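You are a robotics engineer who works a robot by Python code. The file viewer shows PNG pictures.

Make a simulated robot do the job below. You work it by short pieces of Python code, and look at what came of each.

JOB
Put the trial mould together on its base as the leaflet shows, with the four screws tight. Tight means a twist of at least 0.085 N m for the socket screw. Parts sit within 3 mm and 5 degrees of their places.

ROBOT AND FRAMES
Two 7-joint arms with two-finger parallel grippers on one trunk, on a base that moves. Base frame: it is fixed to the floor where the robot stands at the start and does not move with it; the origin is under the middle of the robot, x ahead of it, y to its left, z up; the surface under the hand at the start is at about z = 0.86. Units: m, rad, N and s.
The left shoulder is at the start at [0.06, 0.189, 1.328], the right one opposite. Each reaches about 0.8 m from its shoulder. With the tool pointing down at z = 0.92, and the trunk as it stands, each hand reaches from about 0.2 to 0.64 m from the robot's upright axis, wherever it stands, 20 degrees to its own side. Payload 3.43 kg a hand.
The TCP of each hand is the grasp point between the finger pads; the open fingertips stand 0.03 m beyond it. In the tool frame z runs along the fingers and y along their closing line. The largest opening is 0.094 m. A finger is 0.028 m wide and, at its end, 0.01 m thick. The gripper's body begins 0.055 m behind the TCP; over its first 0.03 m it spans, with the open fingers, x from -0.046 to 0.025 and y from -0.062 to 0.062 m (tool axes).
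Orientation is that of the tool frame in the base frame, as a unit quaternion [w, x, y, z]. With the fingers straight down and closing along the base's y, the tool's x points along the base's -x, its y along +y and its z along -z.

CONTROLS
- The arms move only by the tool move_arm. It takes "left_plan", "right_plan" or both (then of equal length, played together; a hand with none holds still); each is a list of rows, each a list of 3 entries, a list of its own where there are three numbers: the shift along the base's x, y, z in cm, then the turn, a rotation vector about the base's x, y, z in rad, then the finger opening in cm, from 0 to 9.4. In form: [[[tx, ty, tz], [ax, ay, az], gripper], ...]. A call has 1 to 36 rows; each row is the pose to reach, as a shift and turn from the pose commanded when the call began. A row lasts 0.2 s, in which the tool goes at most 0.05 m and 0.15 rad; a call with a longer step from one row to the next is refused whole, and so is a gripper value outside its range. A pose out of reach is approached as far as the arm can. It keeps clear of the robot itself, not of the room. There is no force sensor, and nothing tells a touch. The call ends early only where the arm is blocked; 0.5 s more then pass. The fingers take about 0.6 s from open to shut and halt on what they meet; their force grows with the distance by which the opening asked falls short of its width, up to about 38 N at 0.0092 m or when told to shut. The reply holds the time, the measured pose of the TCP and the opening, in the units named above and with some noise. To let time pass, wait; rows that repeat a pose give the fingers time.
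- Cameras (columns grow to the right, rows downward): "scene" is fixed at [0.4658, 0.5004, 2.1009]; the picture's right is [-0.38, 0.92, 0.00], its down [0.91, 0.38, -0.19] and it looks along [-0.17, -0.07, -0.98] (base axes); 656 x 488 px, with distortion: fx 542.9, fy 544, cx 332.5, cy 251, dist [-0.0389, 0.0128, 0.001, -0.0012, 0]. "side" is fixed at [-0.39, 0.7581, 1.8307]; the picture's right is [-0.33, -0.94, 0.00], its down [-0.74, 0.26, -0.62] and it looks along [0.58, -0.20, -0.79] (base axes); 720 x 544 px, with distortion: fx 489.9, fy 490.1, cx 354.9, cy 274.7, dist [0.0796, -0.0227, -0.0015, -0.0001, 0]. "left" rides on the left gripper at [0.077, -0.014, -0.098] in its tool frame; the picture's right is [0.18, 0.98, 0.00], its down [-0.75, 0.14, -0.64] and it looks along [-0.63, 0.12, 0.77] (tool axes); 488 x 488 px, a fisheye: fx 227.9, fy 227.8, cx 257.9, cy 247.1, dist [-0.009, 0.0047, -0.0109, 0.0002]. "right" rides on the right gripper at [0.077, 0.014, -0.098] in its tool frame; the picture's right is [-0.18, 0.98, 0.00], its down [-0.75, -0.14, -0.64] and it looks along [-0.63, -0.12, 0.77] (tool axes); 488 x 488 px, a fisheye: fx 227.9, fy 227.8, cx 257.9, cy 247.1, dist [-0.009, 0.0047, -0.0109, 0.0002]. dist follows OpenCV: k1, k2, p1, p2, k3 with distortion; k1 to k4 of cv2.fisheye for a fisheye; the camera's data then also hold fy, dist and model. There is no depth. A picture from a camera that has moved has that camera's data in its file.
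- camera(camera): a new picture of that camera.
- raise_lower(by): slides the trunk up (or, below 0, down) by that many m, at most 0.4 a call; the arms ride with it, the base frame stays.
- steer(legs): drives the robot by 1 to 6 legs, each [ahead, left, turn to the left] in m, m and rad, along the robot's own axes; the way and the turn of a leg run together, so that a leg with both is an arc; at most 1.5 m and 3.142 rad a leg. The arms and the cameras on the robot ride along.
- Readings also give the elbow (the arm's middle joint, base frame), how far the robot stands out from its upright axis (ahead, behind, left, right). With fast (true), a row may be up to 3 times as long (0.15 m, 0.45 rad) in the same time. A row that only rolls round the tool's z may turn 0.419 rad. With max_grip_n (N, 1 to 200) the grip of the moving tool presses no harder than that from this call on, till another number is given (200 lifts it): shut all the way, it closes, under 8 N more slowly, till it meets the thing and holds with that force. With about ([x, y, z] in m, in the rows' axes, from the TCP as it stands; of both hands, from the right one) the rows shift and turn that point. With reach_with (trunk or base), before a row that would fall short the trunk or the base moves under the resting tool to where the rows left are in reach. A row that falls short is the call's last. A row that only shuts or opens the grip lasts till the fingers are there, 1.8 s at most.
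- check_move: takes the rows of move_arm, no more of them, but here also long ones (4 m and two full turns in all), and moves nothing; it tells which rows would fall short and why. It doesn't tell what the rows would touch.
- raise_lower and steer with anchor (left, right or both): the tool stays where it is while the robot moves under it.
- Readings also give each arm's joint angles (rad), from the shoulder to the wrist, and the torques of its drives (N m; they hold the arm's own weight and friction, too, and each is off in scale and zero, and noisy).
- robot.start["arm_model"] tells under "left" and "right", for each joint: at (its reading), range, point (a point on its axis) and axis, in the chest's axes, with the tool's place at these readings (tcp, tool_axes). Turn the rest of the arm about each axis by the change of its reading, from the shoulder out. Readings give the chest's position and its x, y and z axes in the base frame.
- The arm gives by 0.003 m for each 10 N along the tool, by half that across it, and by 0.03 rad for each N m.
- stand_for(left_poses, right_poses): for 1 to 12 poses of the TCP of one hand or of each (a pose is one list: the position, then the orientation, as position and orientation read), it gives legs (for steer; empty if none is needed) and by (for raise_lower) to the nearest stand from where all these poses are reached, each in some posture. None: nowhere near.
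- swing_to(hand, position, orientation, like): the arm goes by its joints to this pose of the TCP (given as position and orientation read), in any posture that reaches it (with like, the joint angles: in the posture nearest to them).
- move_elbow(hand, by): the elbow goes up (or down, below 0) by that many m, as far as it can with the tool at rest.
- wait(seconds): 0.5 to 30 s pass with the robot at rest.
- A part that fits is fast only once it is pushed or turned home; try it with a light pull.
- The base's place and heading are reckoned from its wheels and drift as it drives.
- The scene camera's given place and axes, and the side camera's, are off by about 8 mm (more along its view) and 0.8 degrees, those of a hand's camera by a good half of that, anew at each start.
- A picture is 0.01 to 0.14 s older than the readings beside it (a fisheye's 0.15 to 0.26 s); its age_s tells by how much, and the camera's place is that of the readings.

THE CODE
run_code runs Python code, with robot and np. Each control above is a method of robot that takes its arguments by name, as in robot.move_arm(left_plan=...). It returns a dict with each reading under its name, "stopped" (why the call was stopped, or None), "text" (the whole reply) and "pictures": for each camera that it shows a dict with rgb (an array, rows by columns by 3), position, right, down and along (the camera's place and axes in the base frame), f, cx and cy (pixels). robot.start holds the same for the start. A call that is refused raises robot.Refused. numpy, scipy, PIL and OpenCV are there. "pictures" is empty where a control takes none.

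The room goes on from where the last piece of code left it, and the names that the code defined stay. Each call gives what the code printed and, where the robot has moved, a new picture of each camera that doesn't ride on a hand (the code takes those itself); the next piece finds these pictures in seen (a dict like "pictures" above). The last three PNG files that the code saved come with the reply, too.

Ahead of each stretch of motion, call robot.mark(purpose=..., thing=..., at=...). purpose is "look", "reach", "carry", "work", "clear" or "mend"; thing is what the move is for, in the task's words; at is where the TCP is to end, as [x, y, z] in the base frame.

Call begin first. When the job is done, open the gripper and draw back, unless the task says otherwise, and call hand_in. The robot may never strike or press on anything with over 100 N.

Request:
begin()

```text
The code runs in /workdir/runs/start0.
time_s: 0.0
left_position: [0.3799, 0.3859, 1.1531]
left_orientation: [-0.001, 0.0, 1.0, 0.0]
left_gripper_width: 0.0941
left_joint angles: [0.552, 0.426, 0.307, 1.834, 0.0, 0.574, -0.55]
left_joint torques: [0.52, -13.75, -6.45, -2.43, -0.04, -0.08, 0.13]
left_elbow: [0.2282, 0.294, 1.5675]
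right_position: [0.3489, 0.0316, 1.2265]
right_orientation: [-0.001, 0.0, 1.0, -0.001]
right_gripper_width: 0.0941
right_joint angles: [-0.651, 0.276, 0.22, 1.883, 0.0, 0.763, 0.651]
right_joint torques: [-0.67, -9.19, -8.36, -4.1, -0.17, -0.14, -0.04]
right_elbow: [0.1787, -0.1, 1.604]
trunk travel left (down, up): [-0.9, 0.09]
robot x, y, heading: [-0.0008, 0.0003, 0.0]
stands out: [0.434, 0.23, 0.448, 0.279]
chest position: [0.0025, 0.0011, 1.3276]
chest axes: [[1.0, 0.0, -0.0013], [0.0, 1.0, -0.0012], [0.0013, 0.0012, 1.0]]
at 0 s; pictures: scene, side
```

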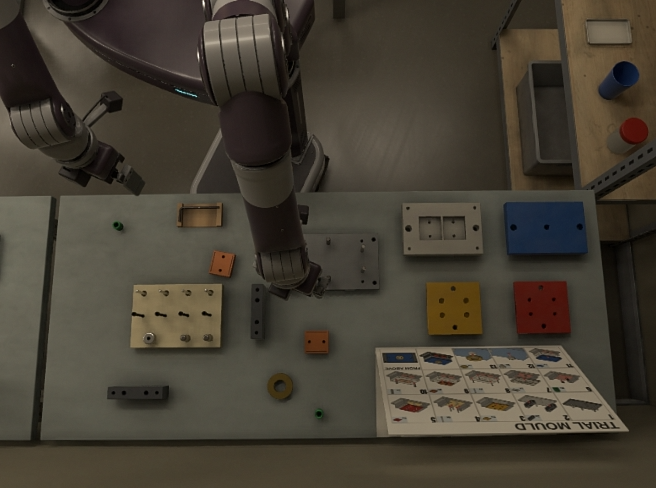

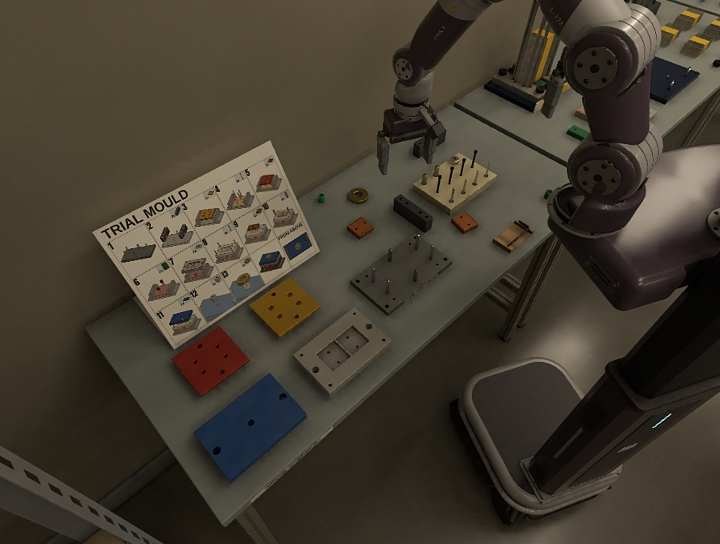

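```python
import cv2, pickle, os
from PIL import Image
print(robot.start.keys())
print(robot.start['arm_model'])
P={}
for c in ['scene','side','left','right']:
    r=robot.camera(camera=c)
    P[c]=r['pictures'][c]
    print(c,{k:v for k,v in P[c].items() if k!='rgb'})
    Image.fromarray(P[c]['rgb']).save(f'{c}0.png')
def up(img,box,s,name,g=1.0):
    x0,y0,x1,y1=box
    a=img[y0:y1,x0:x1].astype(np.float32)
    a=np.clip(a*g,0,255).astype(np.uint8)
    a=cv2.resize(a,None,fx=s,fy=s,interpolation=cv2.INTER_CUBIC)
    Image.fromarray(a).save(name); return a
up(P['left']['rgb'],(0,0,488,488),2,'a.png',1.4)
up(P['right']['rgb'],(0,0,488,488),2,'b.png',1.4)
up(P['side']['rgb'],(80,130,330,360),5,'c.png',1.4)
print(os.getcwd())
```

```text
dict_keys(['stopped', 'text', 'time_s', 'left_position', 'left_orientation', 'left_gripper_width', 'left_joint angles', 'left_joint torques', 'left_elbow', 'right_position', 'right_orientation', 'right_gripper_width', 'right_joint angles', 'right_joint torques', 'right_elbow', 'trunk travel left (down, up)', 'robot x, y, heading', 'stands out', 'chest position', 'chest axes', 'pictures', 'arm_model'])
{'left': {'at': [0.55065, 0.42638, 0.30648, 1.83469, -0.00017, 0.57352, -0.55048], 'range': [[-2.25147, 2.25147], [-0.31416, 2.70526], [-0.45379, 1.65806], [0.03491, 2.56563], [-2.86234, 2.86234], [-2.00713, 0.95993], [-3.00197, 3.00197]], 'point': [[0.0585, 0.1874, -0.0993], [0.0583, 0.1873, 0.0007], [0.1141, 0.2214, 0.1454], [0.2265, 0.2904, 0.2404], [0.2914, 0.3303, 0.1866], [0.3767, 0.3827, 0.0323], [0.3768, 0.3828, -0.0377]], 'axis': [[-0.0013, -0.0012, 1.0], [-0.5233, 0.8521, 0.0004], [-0.5233, 0.8521, 0.0004], [-0.5233, 0.8521, 0.0004], [-0.4637, -0.2851, 0.8389], [-0.5231, 0.8523, 0.0005], [-0.0014, -0.0015, 1.0]], 'slides': [False,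 False, False, False, False, False, False], 'tcp': [0.377, 0.383, -0.1727], 'tool_axes': [[-1.0, 0.0, -0.0014], [0.0, 1.0, 0.0015], [0.0014, 0.0015, -1.0]]}, 'right': {'at': [-0.65031, 0.27541, 0.22009, 1.88321, 0.0, 0.76271, 0.65014], 'range': [[-2.25147, 2.25147], [-0.31416, 2.70526], [-0.45379, 1.65806], [0.03491, 2.56563], [-2.86234, 2.86234], [-2.00713, 0.95993], [-3.00197, 3.00197]], 'point': [[0.0585, -0.1903, -0.0997], [0.0583, -0.1904, 0.0003], [0.0925, -0.1644, 0.1531], [0.1767, -0.1004, 0.2765], [0.2443, -0.049, 0.238], [0.3457, 0.0281, 0.1053], [0.3458, 0.0282, 0.0353]], 'axis': [[0.0013, 0.0012, -1.0], [-0.6054, 0.7959, 0.0002], [-0.6054, 0.7959, 0.0002], [-0.6054, 0.7959, 0.0002], [0.5509, 0.4192, -0.7216], [-0.6054, 0.7959, 0.0002], [0.0014, 0.0013, -1.0]], 'slides': [False, False, False, False, False, False, False], 'tcp': [0.3459, 0.0284, -0.0997], 'tool_axes': [[-1.0, -0.0001, -0.0014], [-0.0001, 1.0, 0.0013], [0.0014, 0.0013, -1.0]]}}
scene {'position': array([0.4658, 0.5004, 2.1009]), 'right': array([-0.3841,  0.9233,  0.    ]), 'down': array([ 0.9072,  0.3773, -0.1862]), 'along': array([-0.1719, -0.0715, -0.9825]), 'f': 542.9, 'cx': 332.5, 'cy': 251.0, 'fy': 544.0, 'dist': array([-0.0389,  0.0128,  0.001 , -0.0012,  0.    ]), 'model': 'radial', 'age_s': 0.022}
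side {'position': array([-0.39  ,  0.7581,  1.8307]), 'right': array([-0.3305, -0.9438,  0.    ]), 'down': array([-0.7435,  0.2604, -0.6159]), 'along': array([ 0.5813, -0.2036, -0.7878]), 'f': 489.9, 'cx': 354.9, 'cy': 274.7, 'fy': 490.1, 'dist': array([ 0.0796, -0.0227, -0.0015, -0.0001,  0.    ]), 'model': 'radial', 'age_s': 0.024}
left {'position': array([0.3031, 0.3711, 1.2504]), 'right': array([-1.840e-01,  9.829e-01, -4.000e-04]), 'down': array([0.7542, 0.1413, 0.6414]), 'along': array([ 0.6304,  0.1177, -0.7673]), 'f': 227.9, 'cx': 257.9, 'cy': 247.1, 'fy': 227.8, 'dist': array([-0.009 ,  0.0047, -0.0109,  0.0002]), 'model': 'fisheye', 'age_s': 0.236}
right {'position': array([0.2722, 0.0464, 1.3249]), 'right': array([ 0.1831,  0.9831, -0.0017]), 'down': array([ 0.7543, -0.1394,  0.6416]), 'along': array([ 0.6305, -0.1188, -0.7671]), 'f': 227.9, 'cx': 257.9, 'cy': 247.1, 'fy': 227.8, 'dist': array([-0.009 ,  0.0047, -0.0109,  0.0002]), 'model': 'fisheye', 'age_s': 0.245}
/workdir/runs/start0
at 0 s; pictures: a.png, b.png, c.png
```

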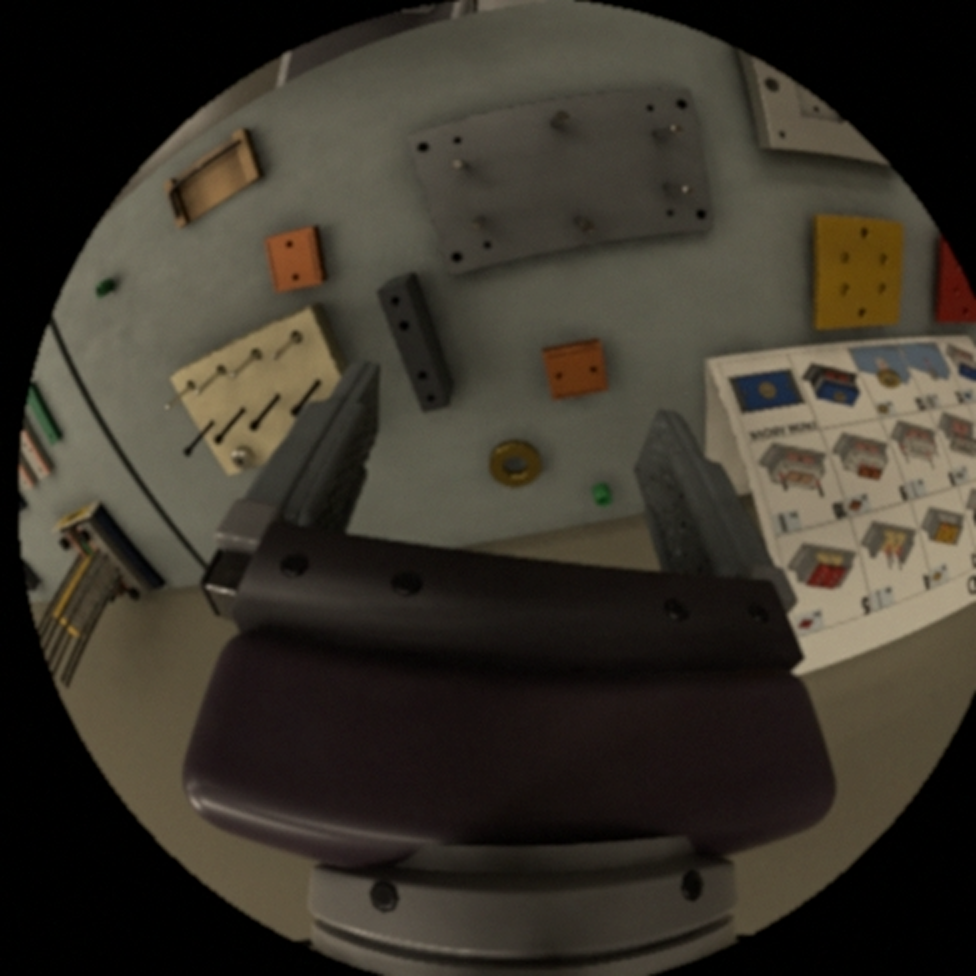

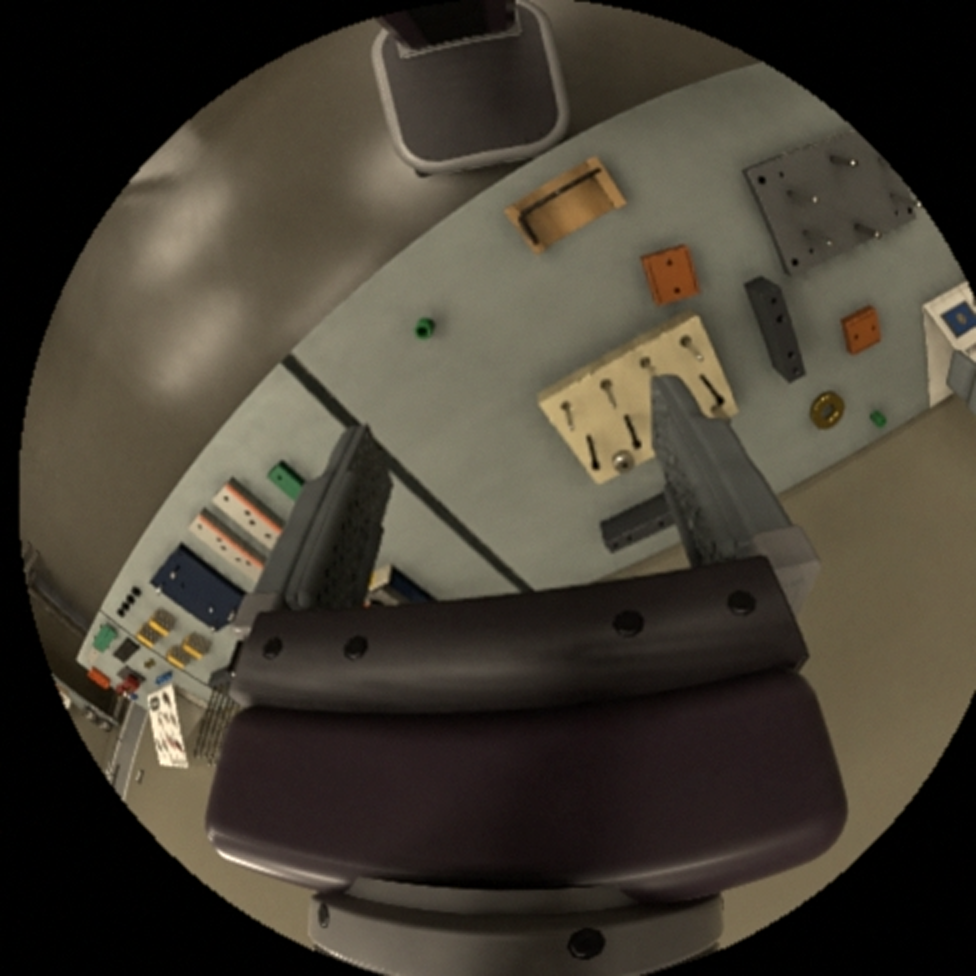

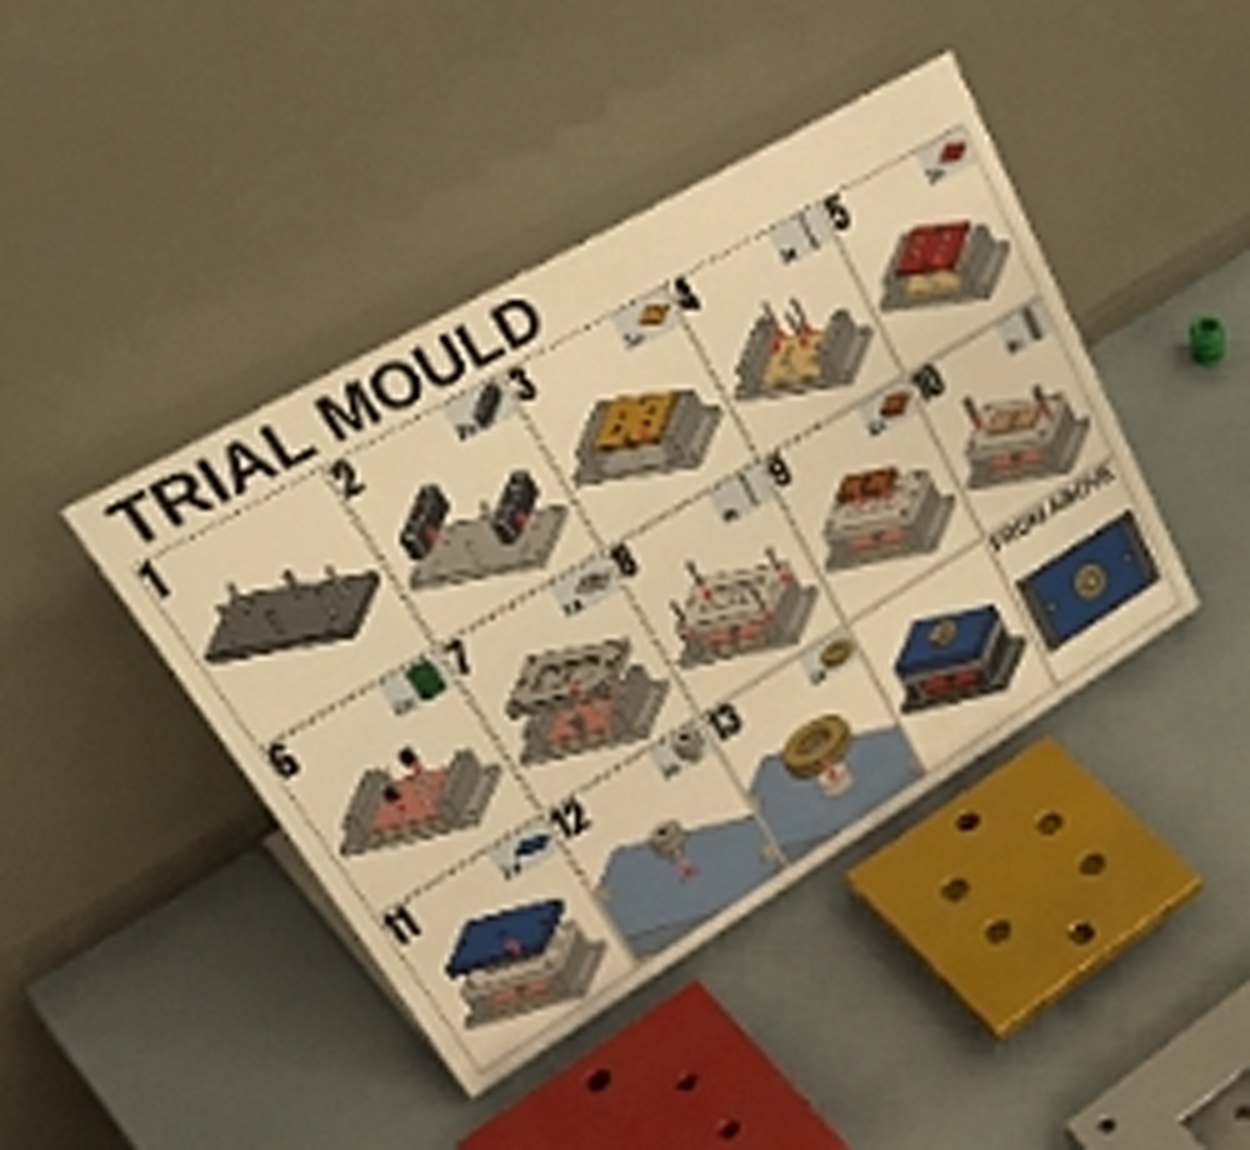

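```python
def grab(c,n=8):
    acc=None
    for i in range(n):
        p=robot.camera(camera=c)['pictures'][c]
        acc=p['rgb'].astype(np.float32) if acc is None else acc+p['rgb']
    p=dict(p); p['img']=acc/n; p['cam']=c
    return p
import time
t=time.time()
S0=grab('scene',12); D0=grab('side',12); L0=grab('left',12); R0=grab('right',12)
print(time.time()-t)
def up(img,box,s,name,g=1.0,gamma=1.0,rot=0):
    x0,y0,x1,y1=box
    a=img[y0:y1,x0:x1].astype(np.float32)
    a=np.clip(a*g/255,0,1)**gamma*255
    a=cv2.resize(a,None,fx=s,fy=s,interpolation=cv2.INTER_LANCZOS4)
    a=np.clip(a,0,255).astype(np.uint8)
    if rot: a=np.rot90(a,rot)
    if name: Image.fromarray(a).save(name)
    return a
up(S0['img'],(90,185,390,440),4.5,'a.png',1.5)
up(S0['img'],(370,185,640,445),5,'b.png',1.5,rot=2)
up(D0['img'],(330,120,570,330),5.5,'c.png',1.5)
```

```text
30.13169264793396
at 0 s; pictures: a.png, b.png, c.png
```

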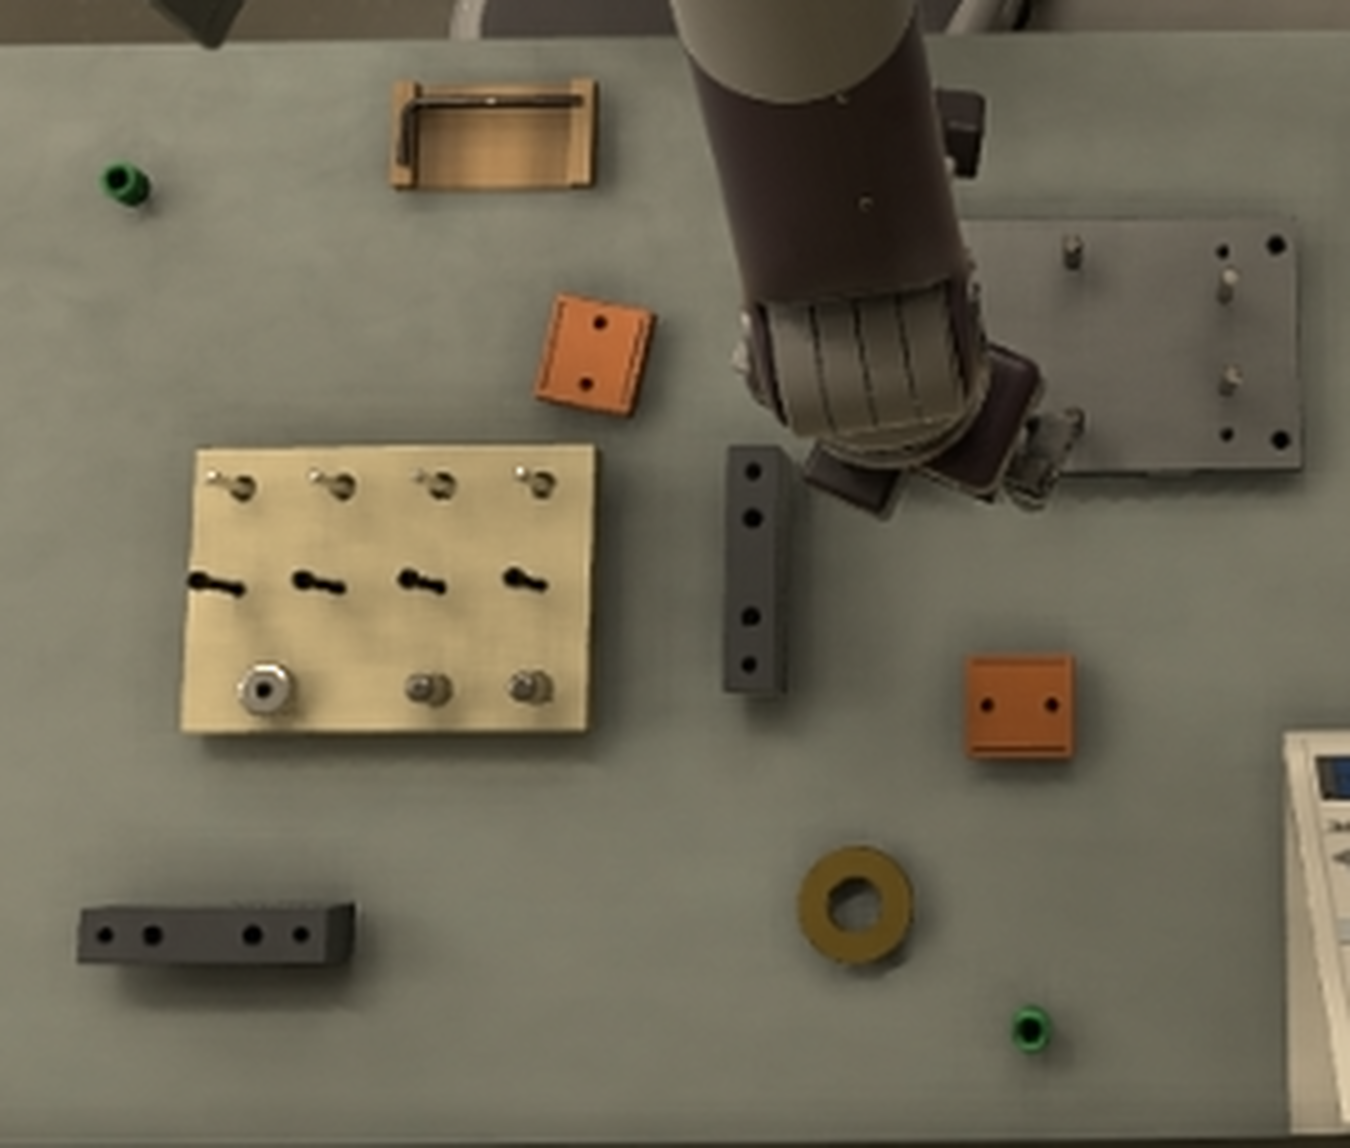

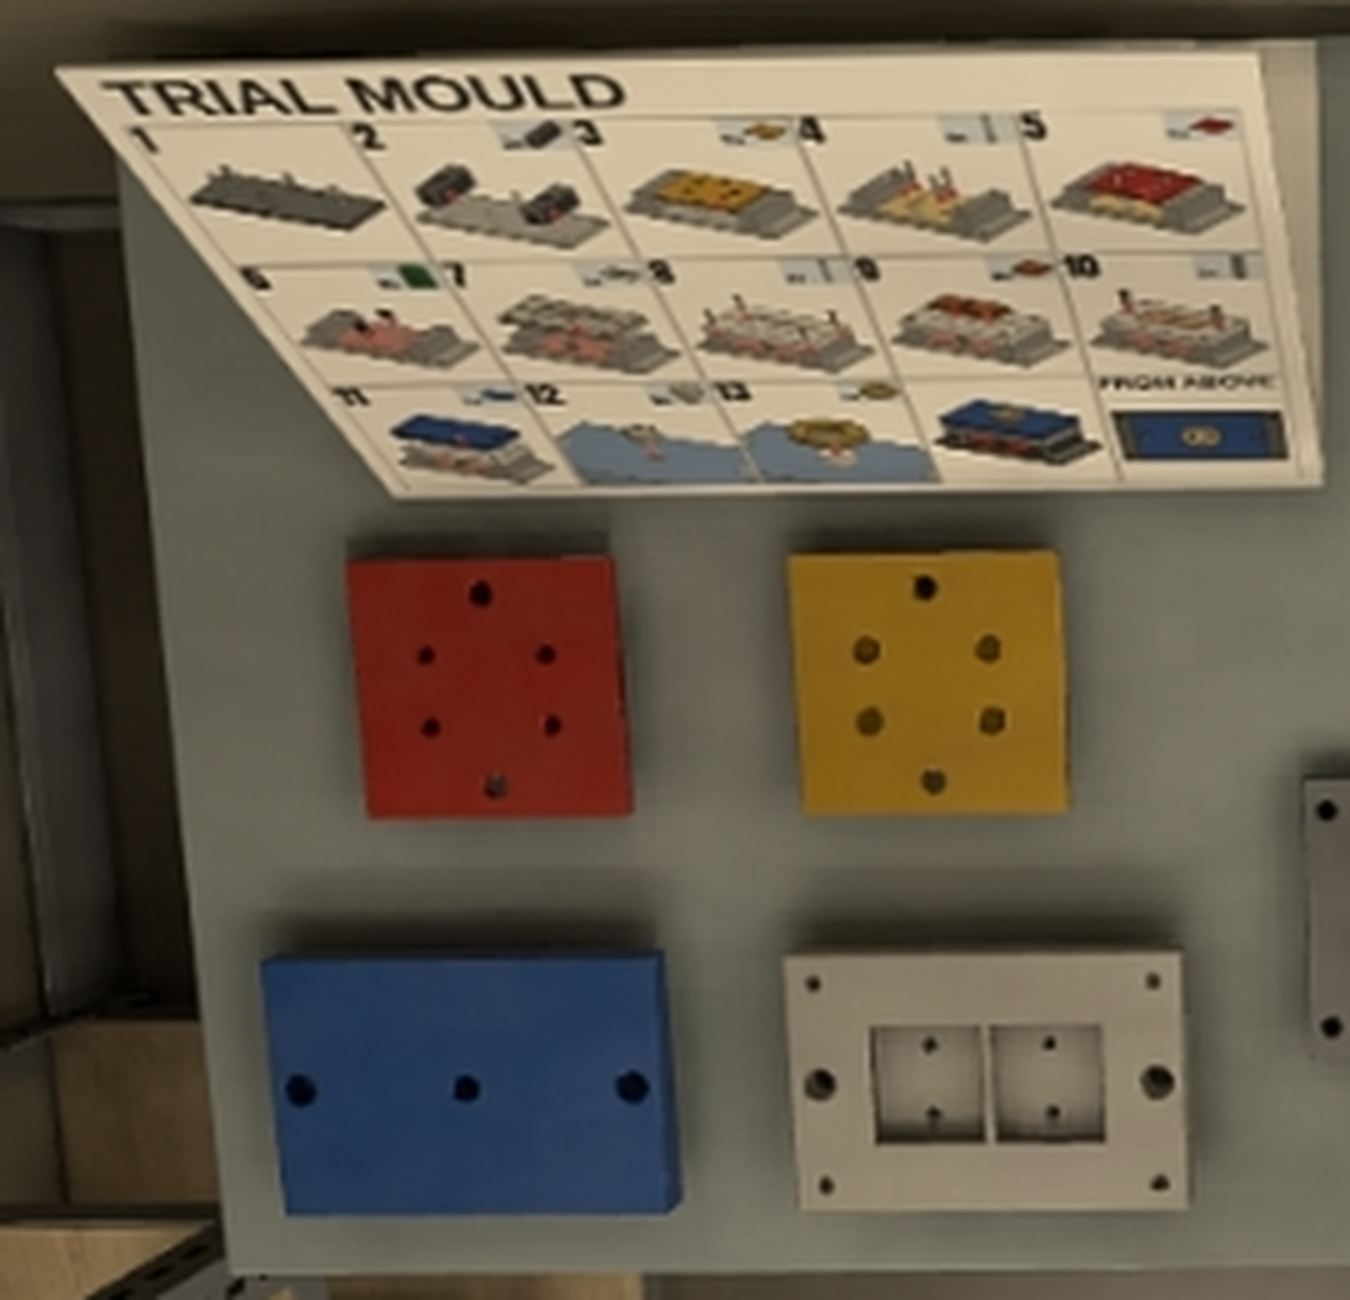

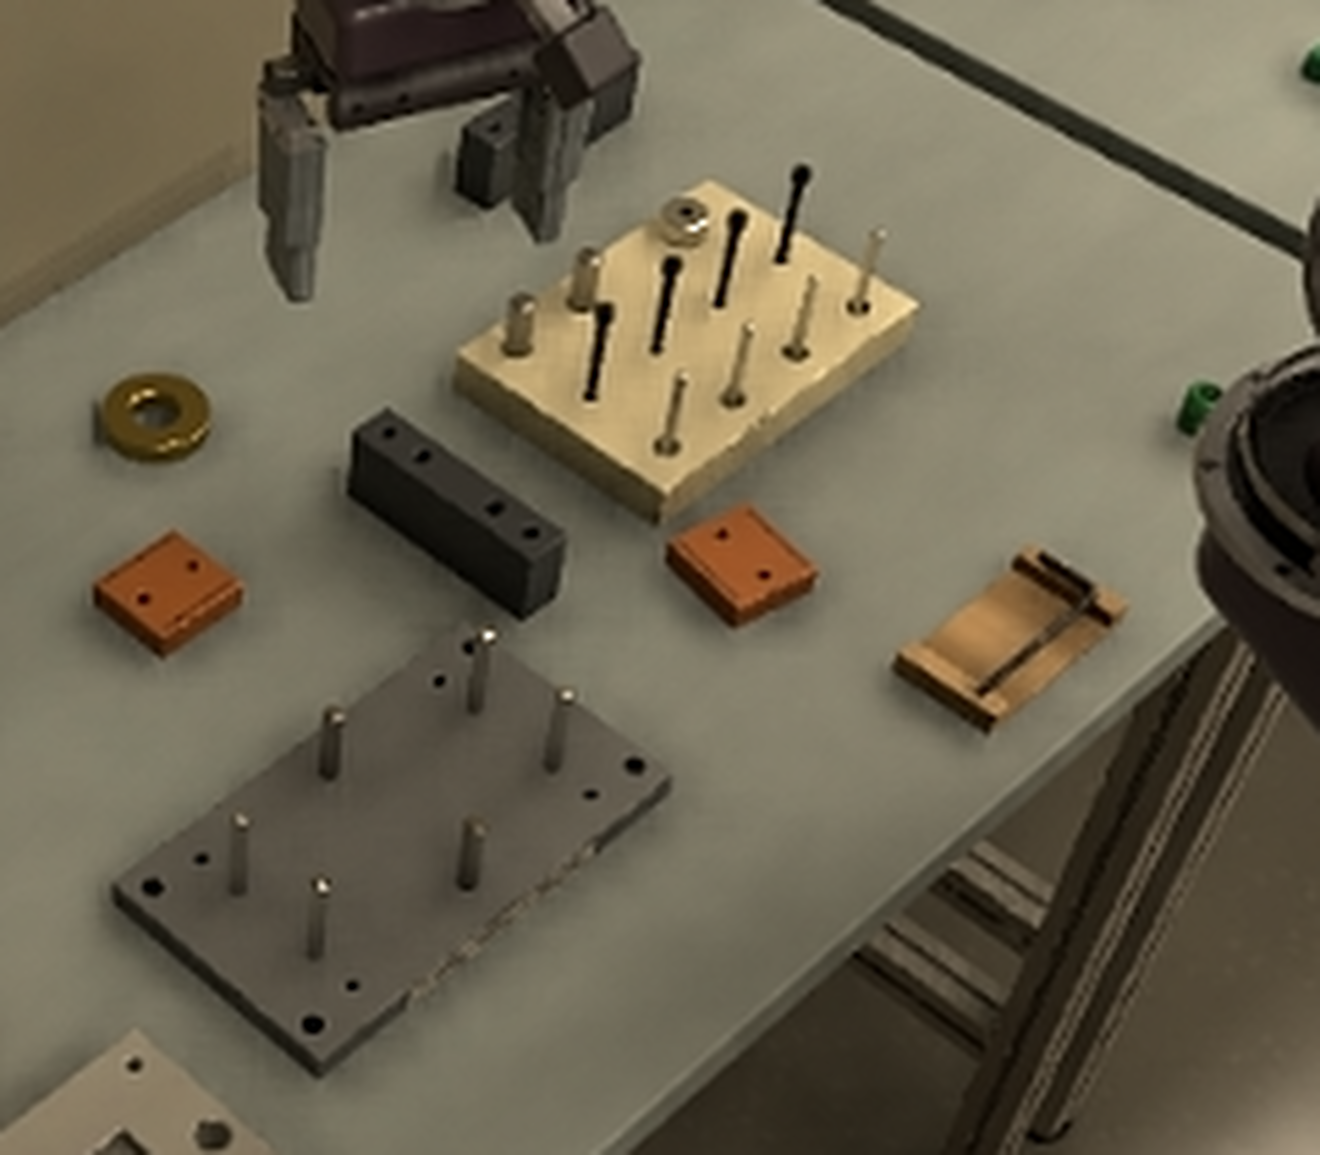

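```python
from scipy.spatial.transform import Rotation as Rot
from scipy.optimize import least_squares
np.set_printoptions(precision=4,suppress=True,linewidth=160)
def camR(p):
    R=np.stack([p['right'],p['down'],p['along']],1).astype(float)
    u,s,vt=np.linalg.svd(R); return u@vt
def projc(p,Xc):
    Xc=np.atleast_2d(Xc); d=p['dist']
    if p['model']=='fisheye':
        r=np.hypot(Xc[:,0],Xc[:,1]); th=np.arctan2(r,Xc[:,2])
        td=th*(1+d[0]*th**2+d[1]*th**4+d[2]*th**6+d[3]*th**8)
        k=td/np.maximum(r,1e-12); x=Xc[:,0]*k; y=Xc[:,1]*k
    else:
        a=Xc[:,0]/Xc[:,2]; b=Xc[:,1]/Xc[:,2]; r2=a*a+b*b
        k=1+d[0]*r2+d[1]*r2**2+d[4]*r2**3
        x=a*k+2*d[2]*a*b+d[3]*(r2+2*a*a); y=b*k+d[2]*(r2+2*b*b)+2*d[3]*a*b
    return np.stack([p['f']*x+p['cx'],p['fy']*y+p['cy']],1)
def pose(p):
    return (p['Rc'],p['Cc']) if 'Rc' in p else (camR(p),np.array(p['position'],float))
def proj(p,X):
    R,C=pose(p); return projc(p,(np.atleast_2d(X)-C)@R)
def rayc(p,uv):
    uv=np.atleast_2d(np.array(uv,float)); d=p['dist']
    x=(uv[:,0]-p['cx'])/p['f']; y=(uv[:,1]-p['cy'])/p['fy']
    if p['model']=='fisheye':
        td=np.hypot(x,y); th=td.copy()
        for i in range(20): th=td/(1+d[0]*th**2+d[1]*th**4+d[2]*th**6+d[3]*th**8)
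        k=np.sin(th)/np.maximum(td,1e-12); v=np.stack([x*k,y*k,np.cos(th)],1)
    else:
        a=x.copy(); b=y.copy()
        for i in range(20):
            r2=a*a+b*b; k=1+d[0]*r2+d[1]*r2**2+d[4]*r2**3
            a,b=(x-2*d[2]*a*b-d[3]*(r2+2*a*a))/k,(y-d[2]*(r2+2*b*b)-2*d[3]*a*b)/k
        v=np.stack([a,b,np.ones_like(a)],1)
    return v/np.linalg.norm(v,axis=1,keepdims=True)
def ray(p,uv):
    R,C=pose(p); return C,rayc(p,uv)@R.T
def onz(p,uv,z):
    C,v=ray(p,uv); return C+v*((z-C[2])/v[:,2])[:,None]
def tri(obs):
    A=np.zeros((3,3)); b=np.zeros(3)
    for p,uv in obs:
        C,v=ray(p,uv); v=v[0]; M=np.eye(3)-np.outer(v,v); A+=M; b+=M@C
    X=np.linalg.solve(A,b)
    return X,[ (proj(p,X)[0]-np.array(uv)).round(1) for p,uv in obs]
def gridcrop(p,box,s,name=None,g=1.5,gamma=1.0,step=10,pts=None):
    a=np.ascontiguousarray(up(p['img'],box,s,None,g,gamma))
    x0,y0,x1,y1=box
    for x in range((x0//step+1)*step,x1,step):
        X=int((x-x0+0.5)*s); cv2.line(a,(X,0),(X,8),(255,255,0),1); cv2.putText(a,str(x),(X-12,20),0,0.35,(255,255,0),1)
    for y in range((y0//step+1)*step,y1,step):
        Y=int((y-y0+0.5)*s); cv2.line(a,(0,Y),(8,Y),(255,255,0),1); cv2.putText(a,str(y),(10,Y+4),0,0.35,(255,255,0),1)
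    if pts is not None:
        for q in pts:
            X=(q[0]-x0+0.5)*s-0.5; Y=(q[1]-y0+0.5)*s-0.5
            cv2.circle(a,(int(X*16),int(Y*16)),24,(0,255,255),-1,cv2.LINE_AA,4)
    if name: Image.fromarray(a).save(name)
    return a
gridcrop(L0,(190,20,440,180),5.5,'a.png')
gridcrop(L0,(60,50,320,270),5,'b.png')
gridcrop(R0,(190,60,470,290),5,'c.png')
```

```text
at 0 s; pictures: a.png, b.png, c.png
```

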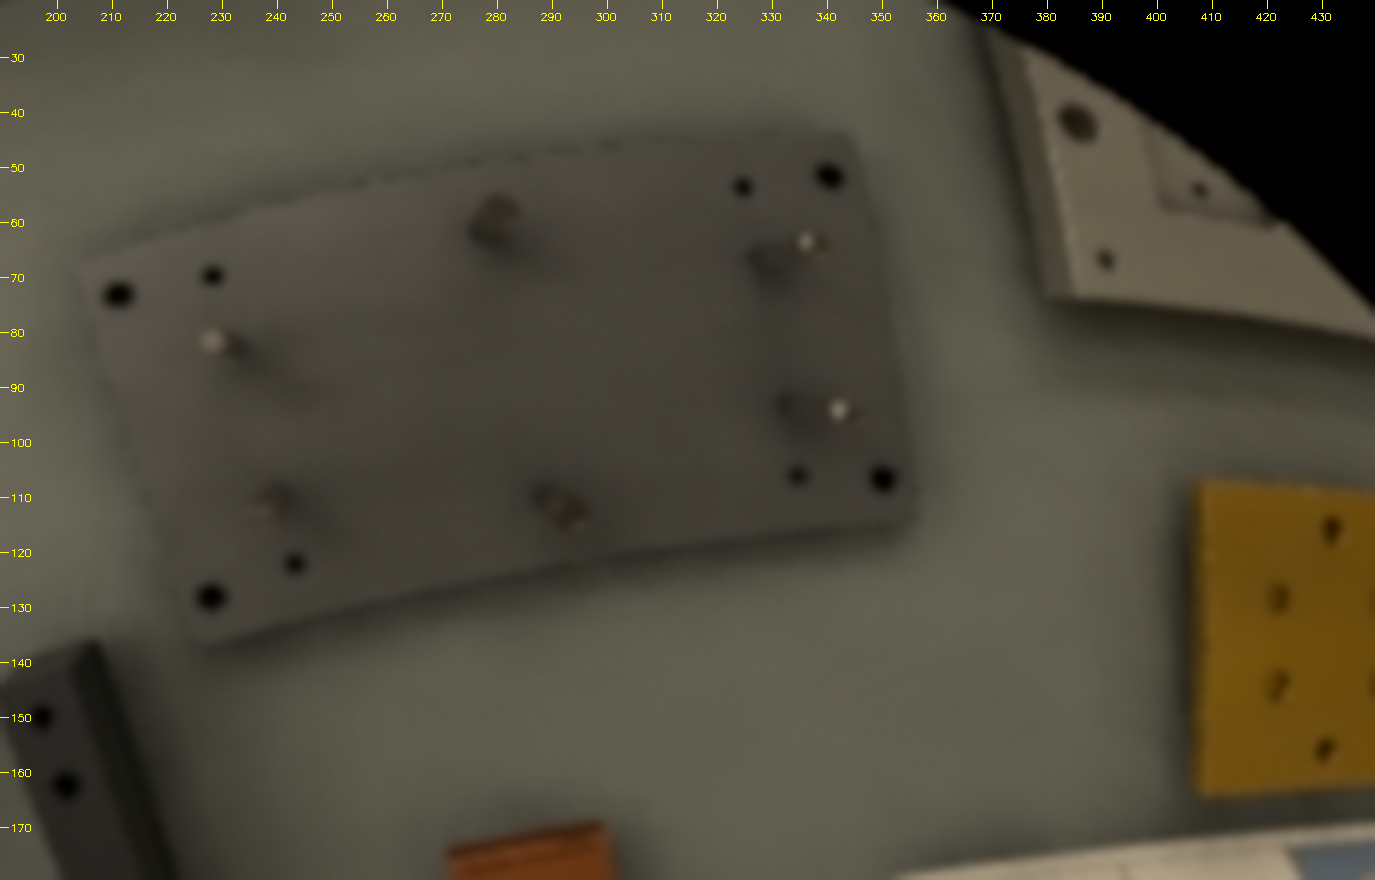

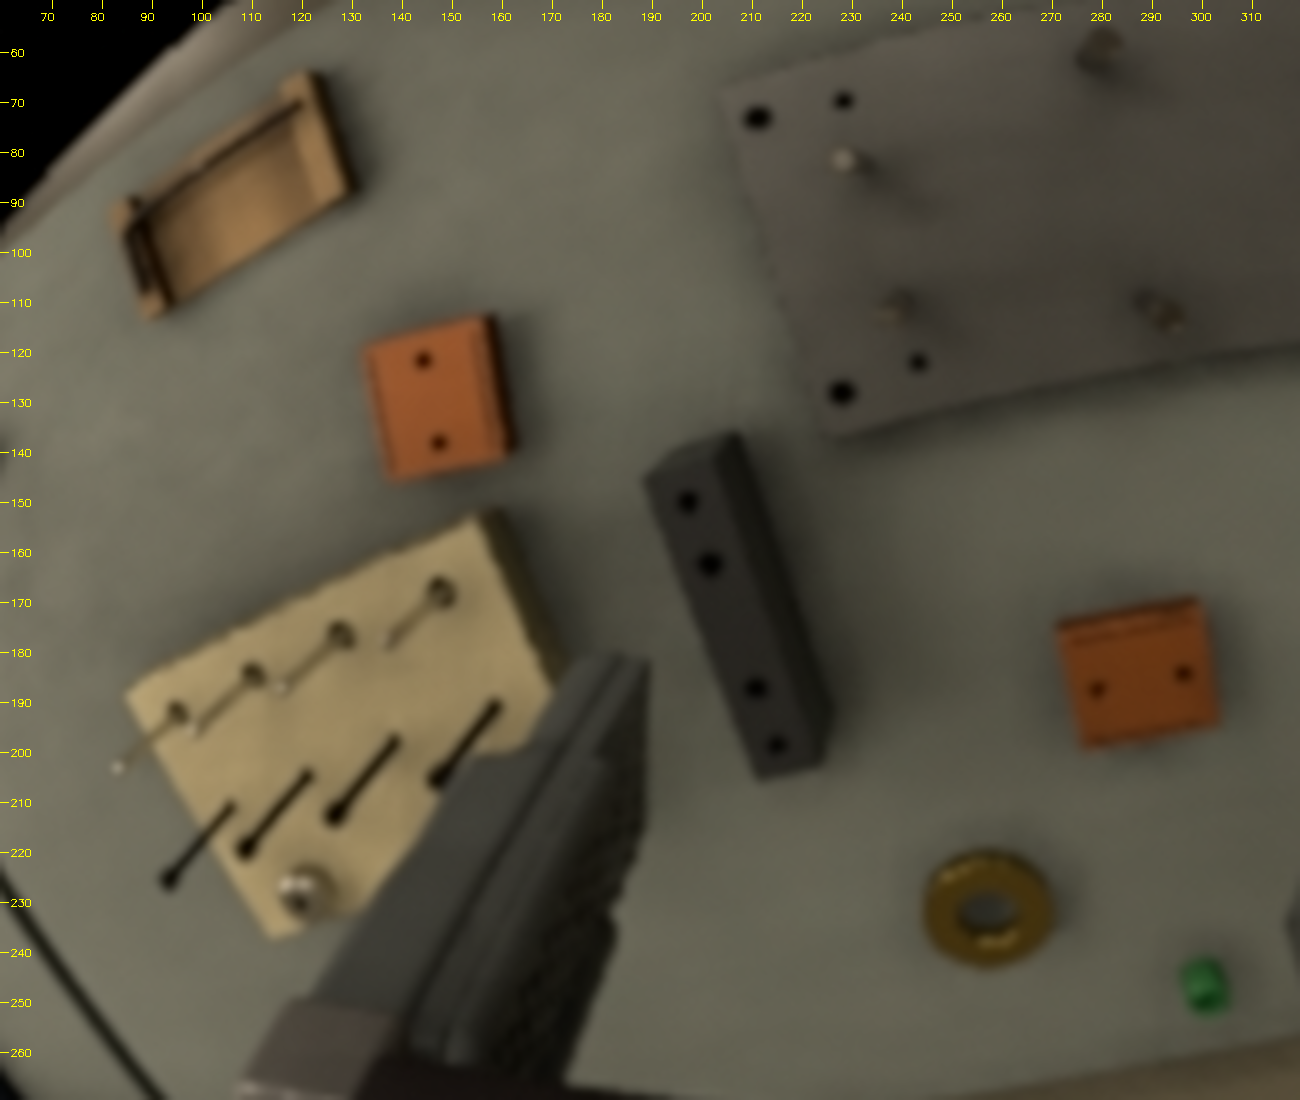

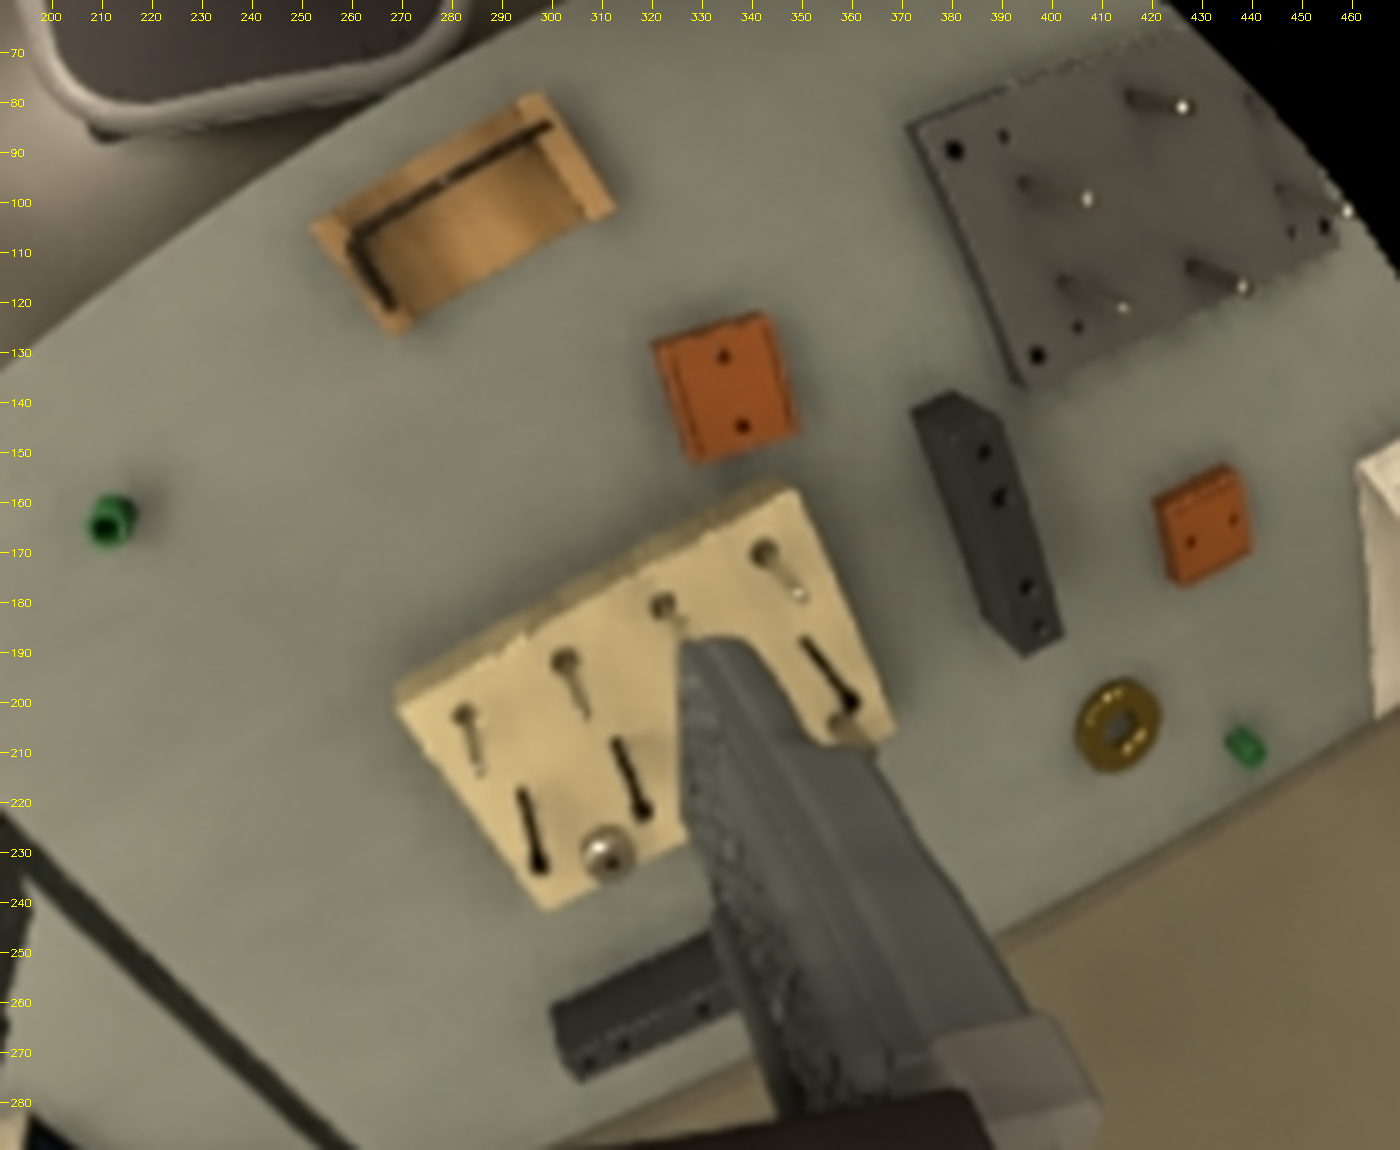

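```python
def uncrop(X,Y,x0,y0,s): return (x0+(X+0.5)/s-0.5, y0+(Y+0.5)/s-0.5)
def blob(p,uv,r=3.0,sign=-1):
    g=p['img'].sum(2); u,v=uv
    for it in range(4):
        R=int(r+3); x0=int(round(u))-R; y0=int(round(v))-R
        w=g[y0:y0+2*R+1,x0:x0+2*R+1]; yy,xx=np.mgrid[y0:y0+2*R+1,x0:x0+2*R+1]
        d=np.hypot(xx-u,yy-v); ring=(d>r)&(d<r+1.5)
        bg=np.median(w[ring]); a=sign*(w-bg); a=np.clip(a-0.15*a[d<=r].max(),0,None)*np.clip(r+0.5-d,0,1)
        u=(a*xx).sum()/a.sum(); v=(a*yy).sum()/a.sum()
    return (u,v)
sc=lambda X,Y:uncrop(X,Y,90,185,4.5)
sd=lambda X,Y:uncrop(X,Y,330,120,5.5)
sd2=lambda X,Y:uncrop(X,Y,80,130,5)
sc2=lambda X,Y:uncrop(1349-X,1299-Y,370,185,5)
F={}
F['L']={'BH1':(211,73),'BH2':(340.3,51.5),'BH3':(350.2,106.5),'BH4':(228,128),'SH1':(228.2,69.5),'SH2':(324.7,53.5),'SH3':(334.7,106),'SH4':(243.3,122),
 'RA1':(197.2,150),'RA2':(201.5,162.3),'RA3':(211,187),'RA4':(215,198.5),'I1a':(144.3,121.5),'I1b':(147.4,138),'I2a':(279,187.3),'I2b':(296.4,184.4),'Yn':(431.7,115.7),'Yf':(430.7,155.7),'C4':(390.7,66.7)}
F['R']={'BH1':(380.5,89.5),'BH4':(397,130.5),'BH3':(454.5,105),'SH1':(390.3,86.7),'SH4':(405.2,125),'SH3':(448,106),'RA1':(386.4,150),'RA2':(389.5,159),'RA3':(395,177),'RA4':(397.4,185),
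 'I1a':(334.3,131),'I1b':(338.2,144.7),'I2a':(427.7,168),'I2b':(436.4,163.3),'RB1':(307.4,272),'RB2':(314.4,268.6),'RB3':(330.3,261.3),'G1':(210.7,165)}
F['S']={'BH2':sc(1276,245),'BH3':sc(1281,440),'SH2':sc(1222,252),'SH3':sc(1226,435),'RA1':sc(753,471),'RA2':sc(752,518),'RA3':sc(751,617),'RA4':sc(749,665),'I1a':sc(600,323),'I1b':sc(586,384),'I2a':sc(987,705),'I2b':sc(1052,705),
 'RB1':sc(105,935),'RB2':sc(152,935),'RB3':sc(253,935),'RB4':sc(301,935),'Yn':sc2(933,781),'Yf':sc2(925,588),'C4':sc2(1153,981),'C3':sc2(813,984),'C2':sc2(826,1186),'C1':sc2(1160,1183),'G1':sc(118,178),
 'Bl1':sc2(632,1086),'Bl2':sc2(467,1088),'Bl3':sc2(301,1091),'Rf':sc2(481,593)}
F['D']={'BH1':sd(635,765),'BH2':sd(313,1025),'BH3':sd(153,887),'BH4':sd(468,648),'SH1':sd(590,794),'SH2':sd(352,986),'SH3':sd(202,858),'SH4':sd(439,681),'RA1':sd(531,532),'RA2':sd(494,508),'RA3':sd(423,457),'RA4':sd(389,433),
 'I1a':sd(764,575),'I1b':sd(722,534),'I2a':sd(193,566),'I2b':sd(144,598),'Yf':sd2(967,821),'Yn':sd2(1081,934),'C4':sd(134,1064),'Rf':sd2(599,1081),'Bl1':(283,396.5),'Bl2':(251,423),'Bl3':(216.5,450.5),'RB4':sd(494,128)}
CAM={'L':L0,'R':R0,'S':S0,'D':D0}
for c in F:
    for k in F[c]:
        big=k.startswith('Bl') or (k.startswith('BH') and c=='L') or k in('Yn','Yf','Rf')
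        q=blob(CAM[c],F[c][k],4.5 if big else 3.0)
        if np.hypot(*(np.array(q)-F[c][k]))>0.8: print(c,k,F[c][k],q)
        F[c][k]=q
names=[k for k in sorted(set(sum([list(F[c]) for c in F],[]))) if sum(k in F[c] for c in F)>=2]
X0=np.array([tri([(CAM[c],F[c][k]) for c in F if k in F[c]])[0] for k in names])
sig={'L':(0.003,0.005),'R':(0.003,0.005),'S':(0.006,0.009),'D':(0.006,0.009)}
def adj(c,x):
    p=dict(CAM[c]); p['Rc']=Rot.from_rotvec(x[3:]).as_matrix()@camR(p); p['Cc']=p['position']+x[:3]; return p
def res(x):
    r=[]; X=x[24:].reshape(-1,3)
    for i,c in enumerate('LRSD'):
        p=adj(c,x[6*i:6*i+6]); ks=[j for j,k in enumerate(names) if k in F[c]]
        r+=list(((proj(p,X[ks])-np.array([F[c][names[j]] for j in ks]))/0.2).ravel())
        r+=list(x[6*i:6*i+3]/sig[c][0])+list(x[6*i+3:6*i+6]/sig[c][1])
    zz=np.array([X[names.index(k),2] for k in names if k[:2] in('BH','SH')]); r+=list((zz-zz.mean())/0.0002)
    zz=np.array([X[names.index(k),2] for k in names if k[:2] in('RA','RB')]); r+=list((zz-zz.mean())/0.0002)
    zz=np.array([X[names.index(k),2] for k in names if k[0]=='I']); r+=list((zz-zz.mean())/0.0002)
    return np.array(r)
s=least_squares(res,np.r_[np.zeros(24),X0.ravel()],loss='soft_l1')
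print(s.x[:24].reshape(4,6), np.sqrt(np.mean(s.fun**2)))
XP=dict(zip(names,s.x[24:].reshape(-1,3)))
A={c:adj(c,s.x[6*i:6*i+6]) for i,c in enumerate('LRSD')}
O=np.mean([XP[k] for k in ['BH1','BH2','BH3','BH4']],0)
eu=XP['BH2']+XP['BH3']-XP['BH1']-XP['BH4']; th=np.arctan2(eu[1],eu[0])-np.pi/2; print(O,np.degrees(th))
def RZ(a): return Rot.from_euler('z',a).as_matrix()
def toB(X): return ((np.array(X)-[O[0],O[1],0])@RZ(th))*1000
for k in names: print(k,XP[k],toB(XP[k]).round(1))
```

```text
D Bl1 (283, 396.5) (np.float64(282.4097538964727), np.float64(395.841330560342))
D RB4 (419.4090909090909, 142.86363636363637) (np.float64(418.96604827700713), np.float64(143.59791574144393))
[[ 0.0011 -0.0007  0.0039  0.0059 -0.0018 -0.0036]
 [-0.0018 -0.0011 -0.0006  0.0061 -0.0076  0.0019]
 [ 0.0038  0.0033 -0.0024 -0.0003 -0.0071  0.0149]
 [-0.0012  0.0051 -0.0081  0.0045 -0.0005  0.0065]] 0.530331694159652
[0.2902 0.4111 0.8695] 24.08789390239643
BH1 [0.287  0.2953 0.8695] [ -50.2 -104.4  869.5]
BH2 [0.2017 0.4861 0.8694] [-50.2 104.6 869.4]
BH3 [0.2935 0.5268 0.8695] [ 50.2 104.3 869.5]
BH4 [0.3788 0.3361 0.8695] [  50.2 -104.6  869.5]
Bl1 [0.0529 0.7696 0.8908] [-70.4 424.1 890.8]
Bl2 [0.021  0.8402 0.8892] [-70.7 501.7 889.2]
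Bl3 [-0.0106  0.9107  0.8897] [-70.8 578.9 889.7]
C4 [0.1938 0.5691 0.8905] [-23.5 183.6 890.5]
G1 [ 0.4081 -0.077   0.8746] [ -91.6 -493.7  874.6]
I1a [0.3764 0.1845 0.8692] [ -13.8 -242.   869.2]
I1b [0.4077 0.1914 0.8692] [  17.6 -248.5  869.2]
I2a [0.4736 0.4435 0.8692] [180.6 -45.2 869.2]
I2b [0.4606 0.4733 0.8692] [181.  -12.7 869.2]
RA1 [0.4156 0.2931 0.8966] [  66.3 -158.8  896.6]
RA2 [0.4367 0.3023 0.8966] [  89.3 -159.   896.6]
RA3 [0.4807 0.3216 0.8966] [ 137.3 -159.4  896.6]
RA4 [0.5019 0.3308 0.8966] [ 160.4 -159.7  896.6]
RB1 [0.743  0.1002 0.8966] [ 286.4 -468.6  896.6]
RB2 [0.7336 0.121  0.8965] [ 286.4 -445.7  896.5]
RB3 [0.7141 0.1655 0.8966] [ 286.7 -397.2  896.6]
RB4 [0.7043 0.1874 0.8966] [ 286.7 -373.2  896.6]
Rf [0.2336 0.9132 0.8763] [153.3 481.5 876.3]
SH1 [0.2785 0.3211 0.8694] [-47.5 -77.4 869.4]
SH2 [0.2156 0.4621 0.8694] [-47.3  77.  869.4]
SH3 [0.3015 0.5004 0.8694] [ 46.7  76.9 869.4]
SH4 [0.3643 0.3591 0.8694] [ 46.4 -77.7 869.4]
Yf [0.3156 0.7298 0.8783] [153.2 280.7 878.3]
Yn [0.2366 0.6948 0.8787] [ 66.8 280.9 878.7]
at 0 s; pictures: none, as the robot has not moved
```

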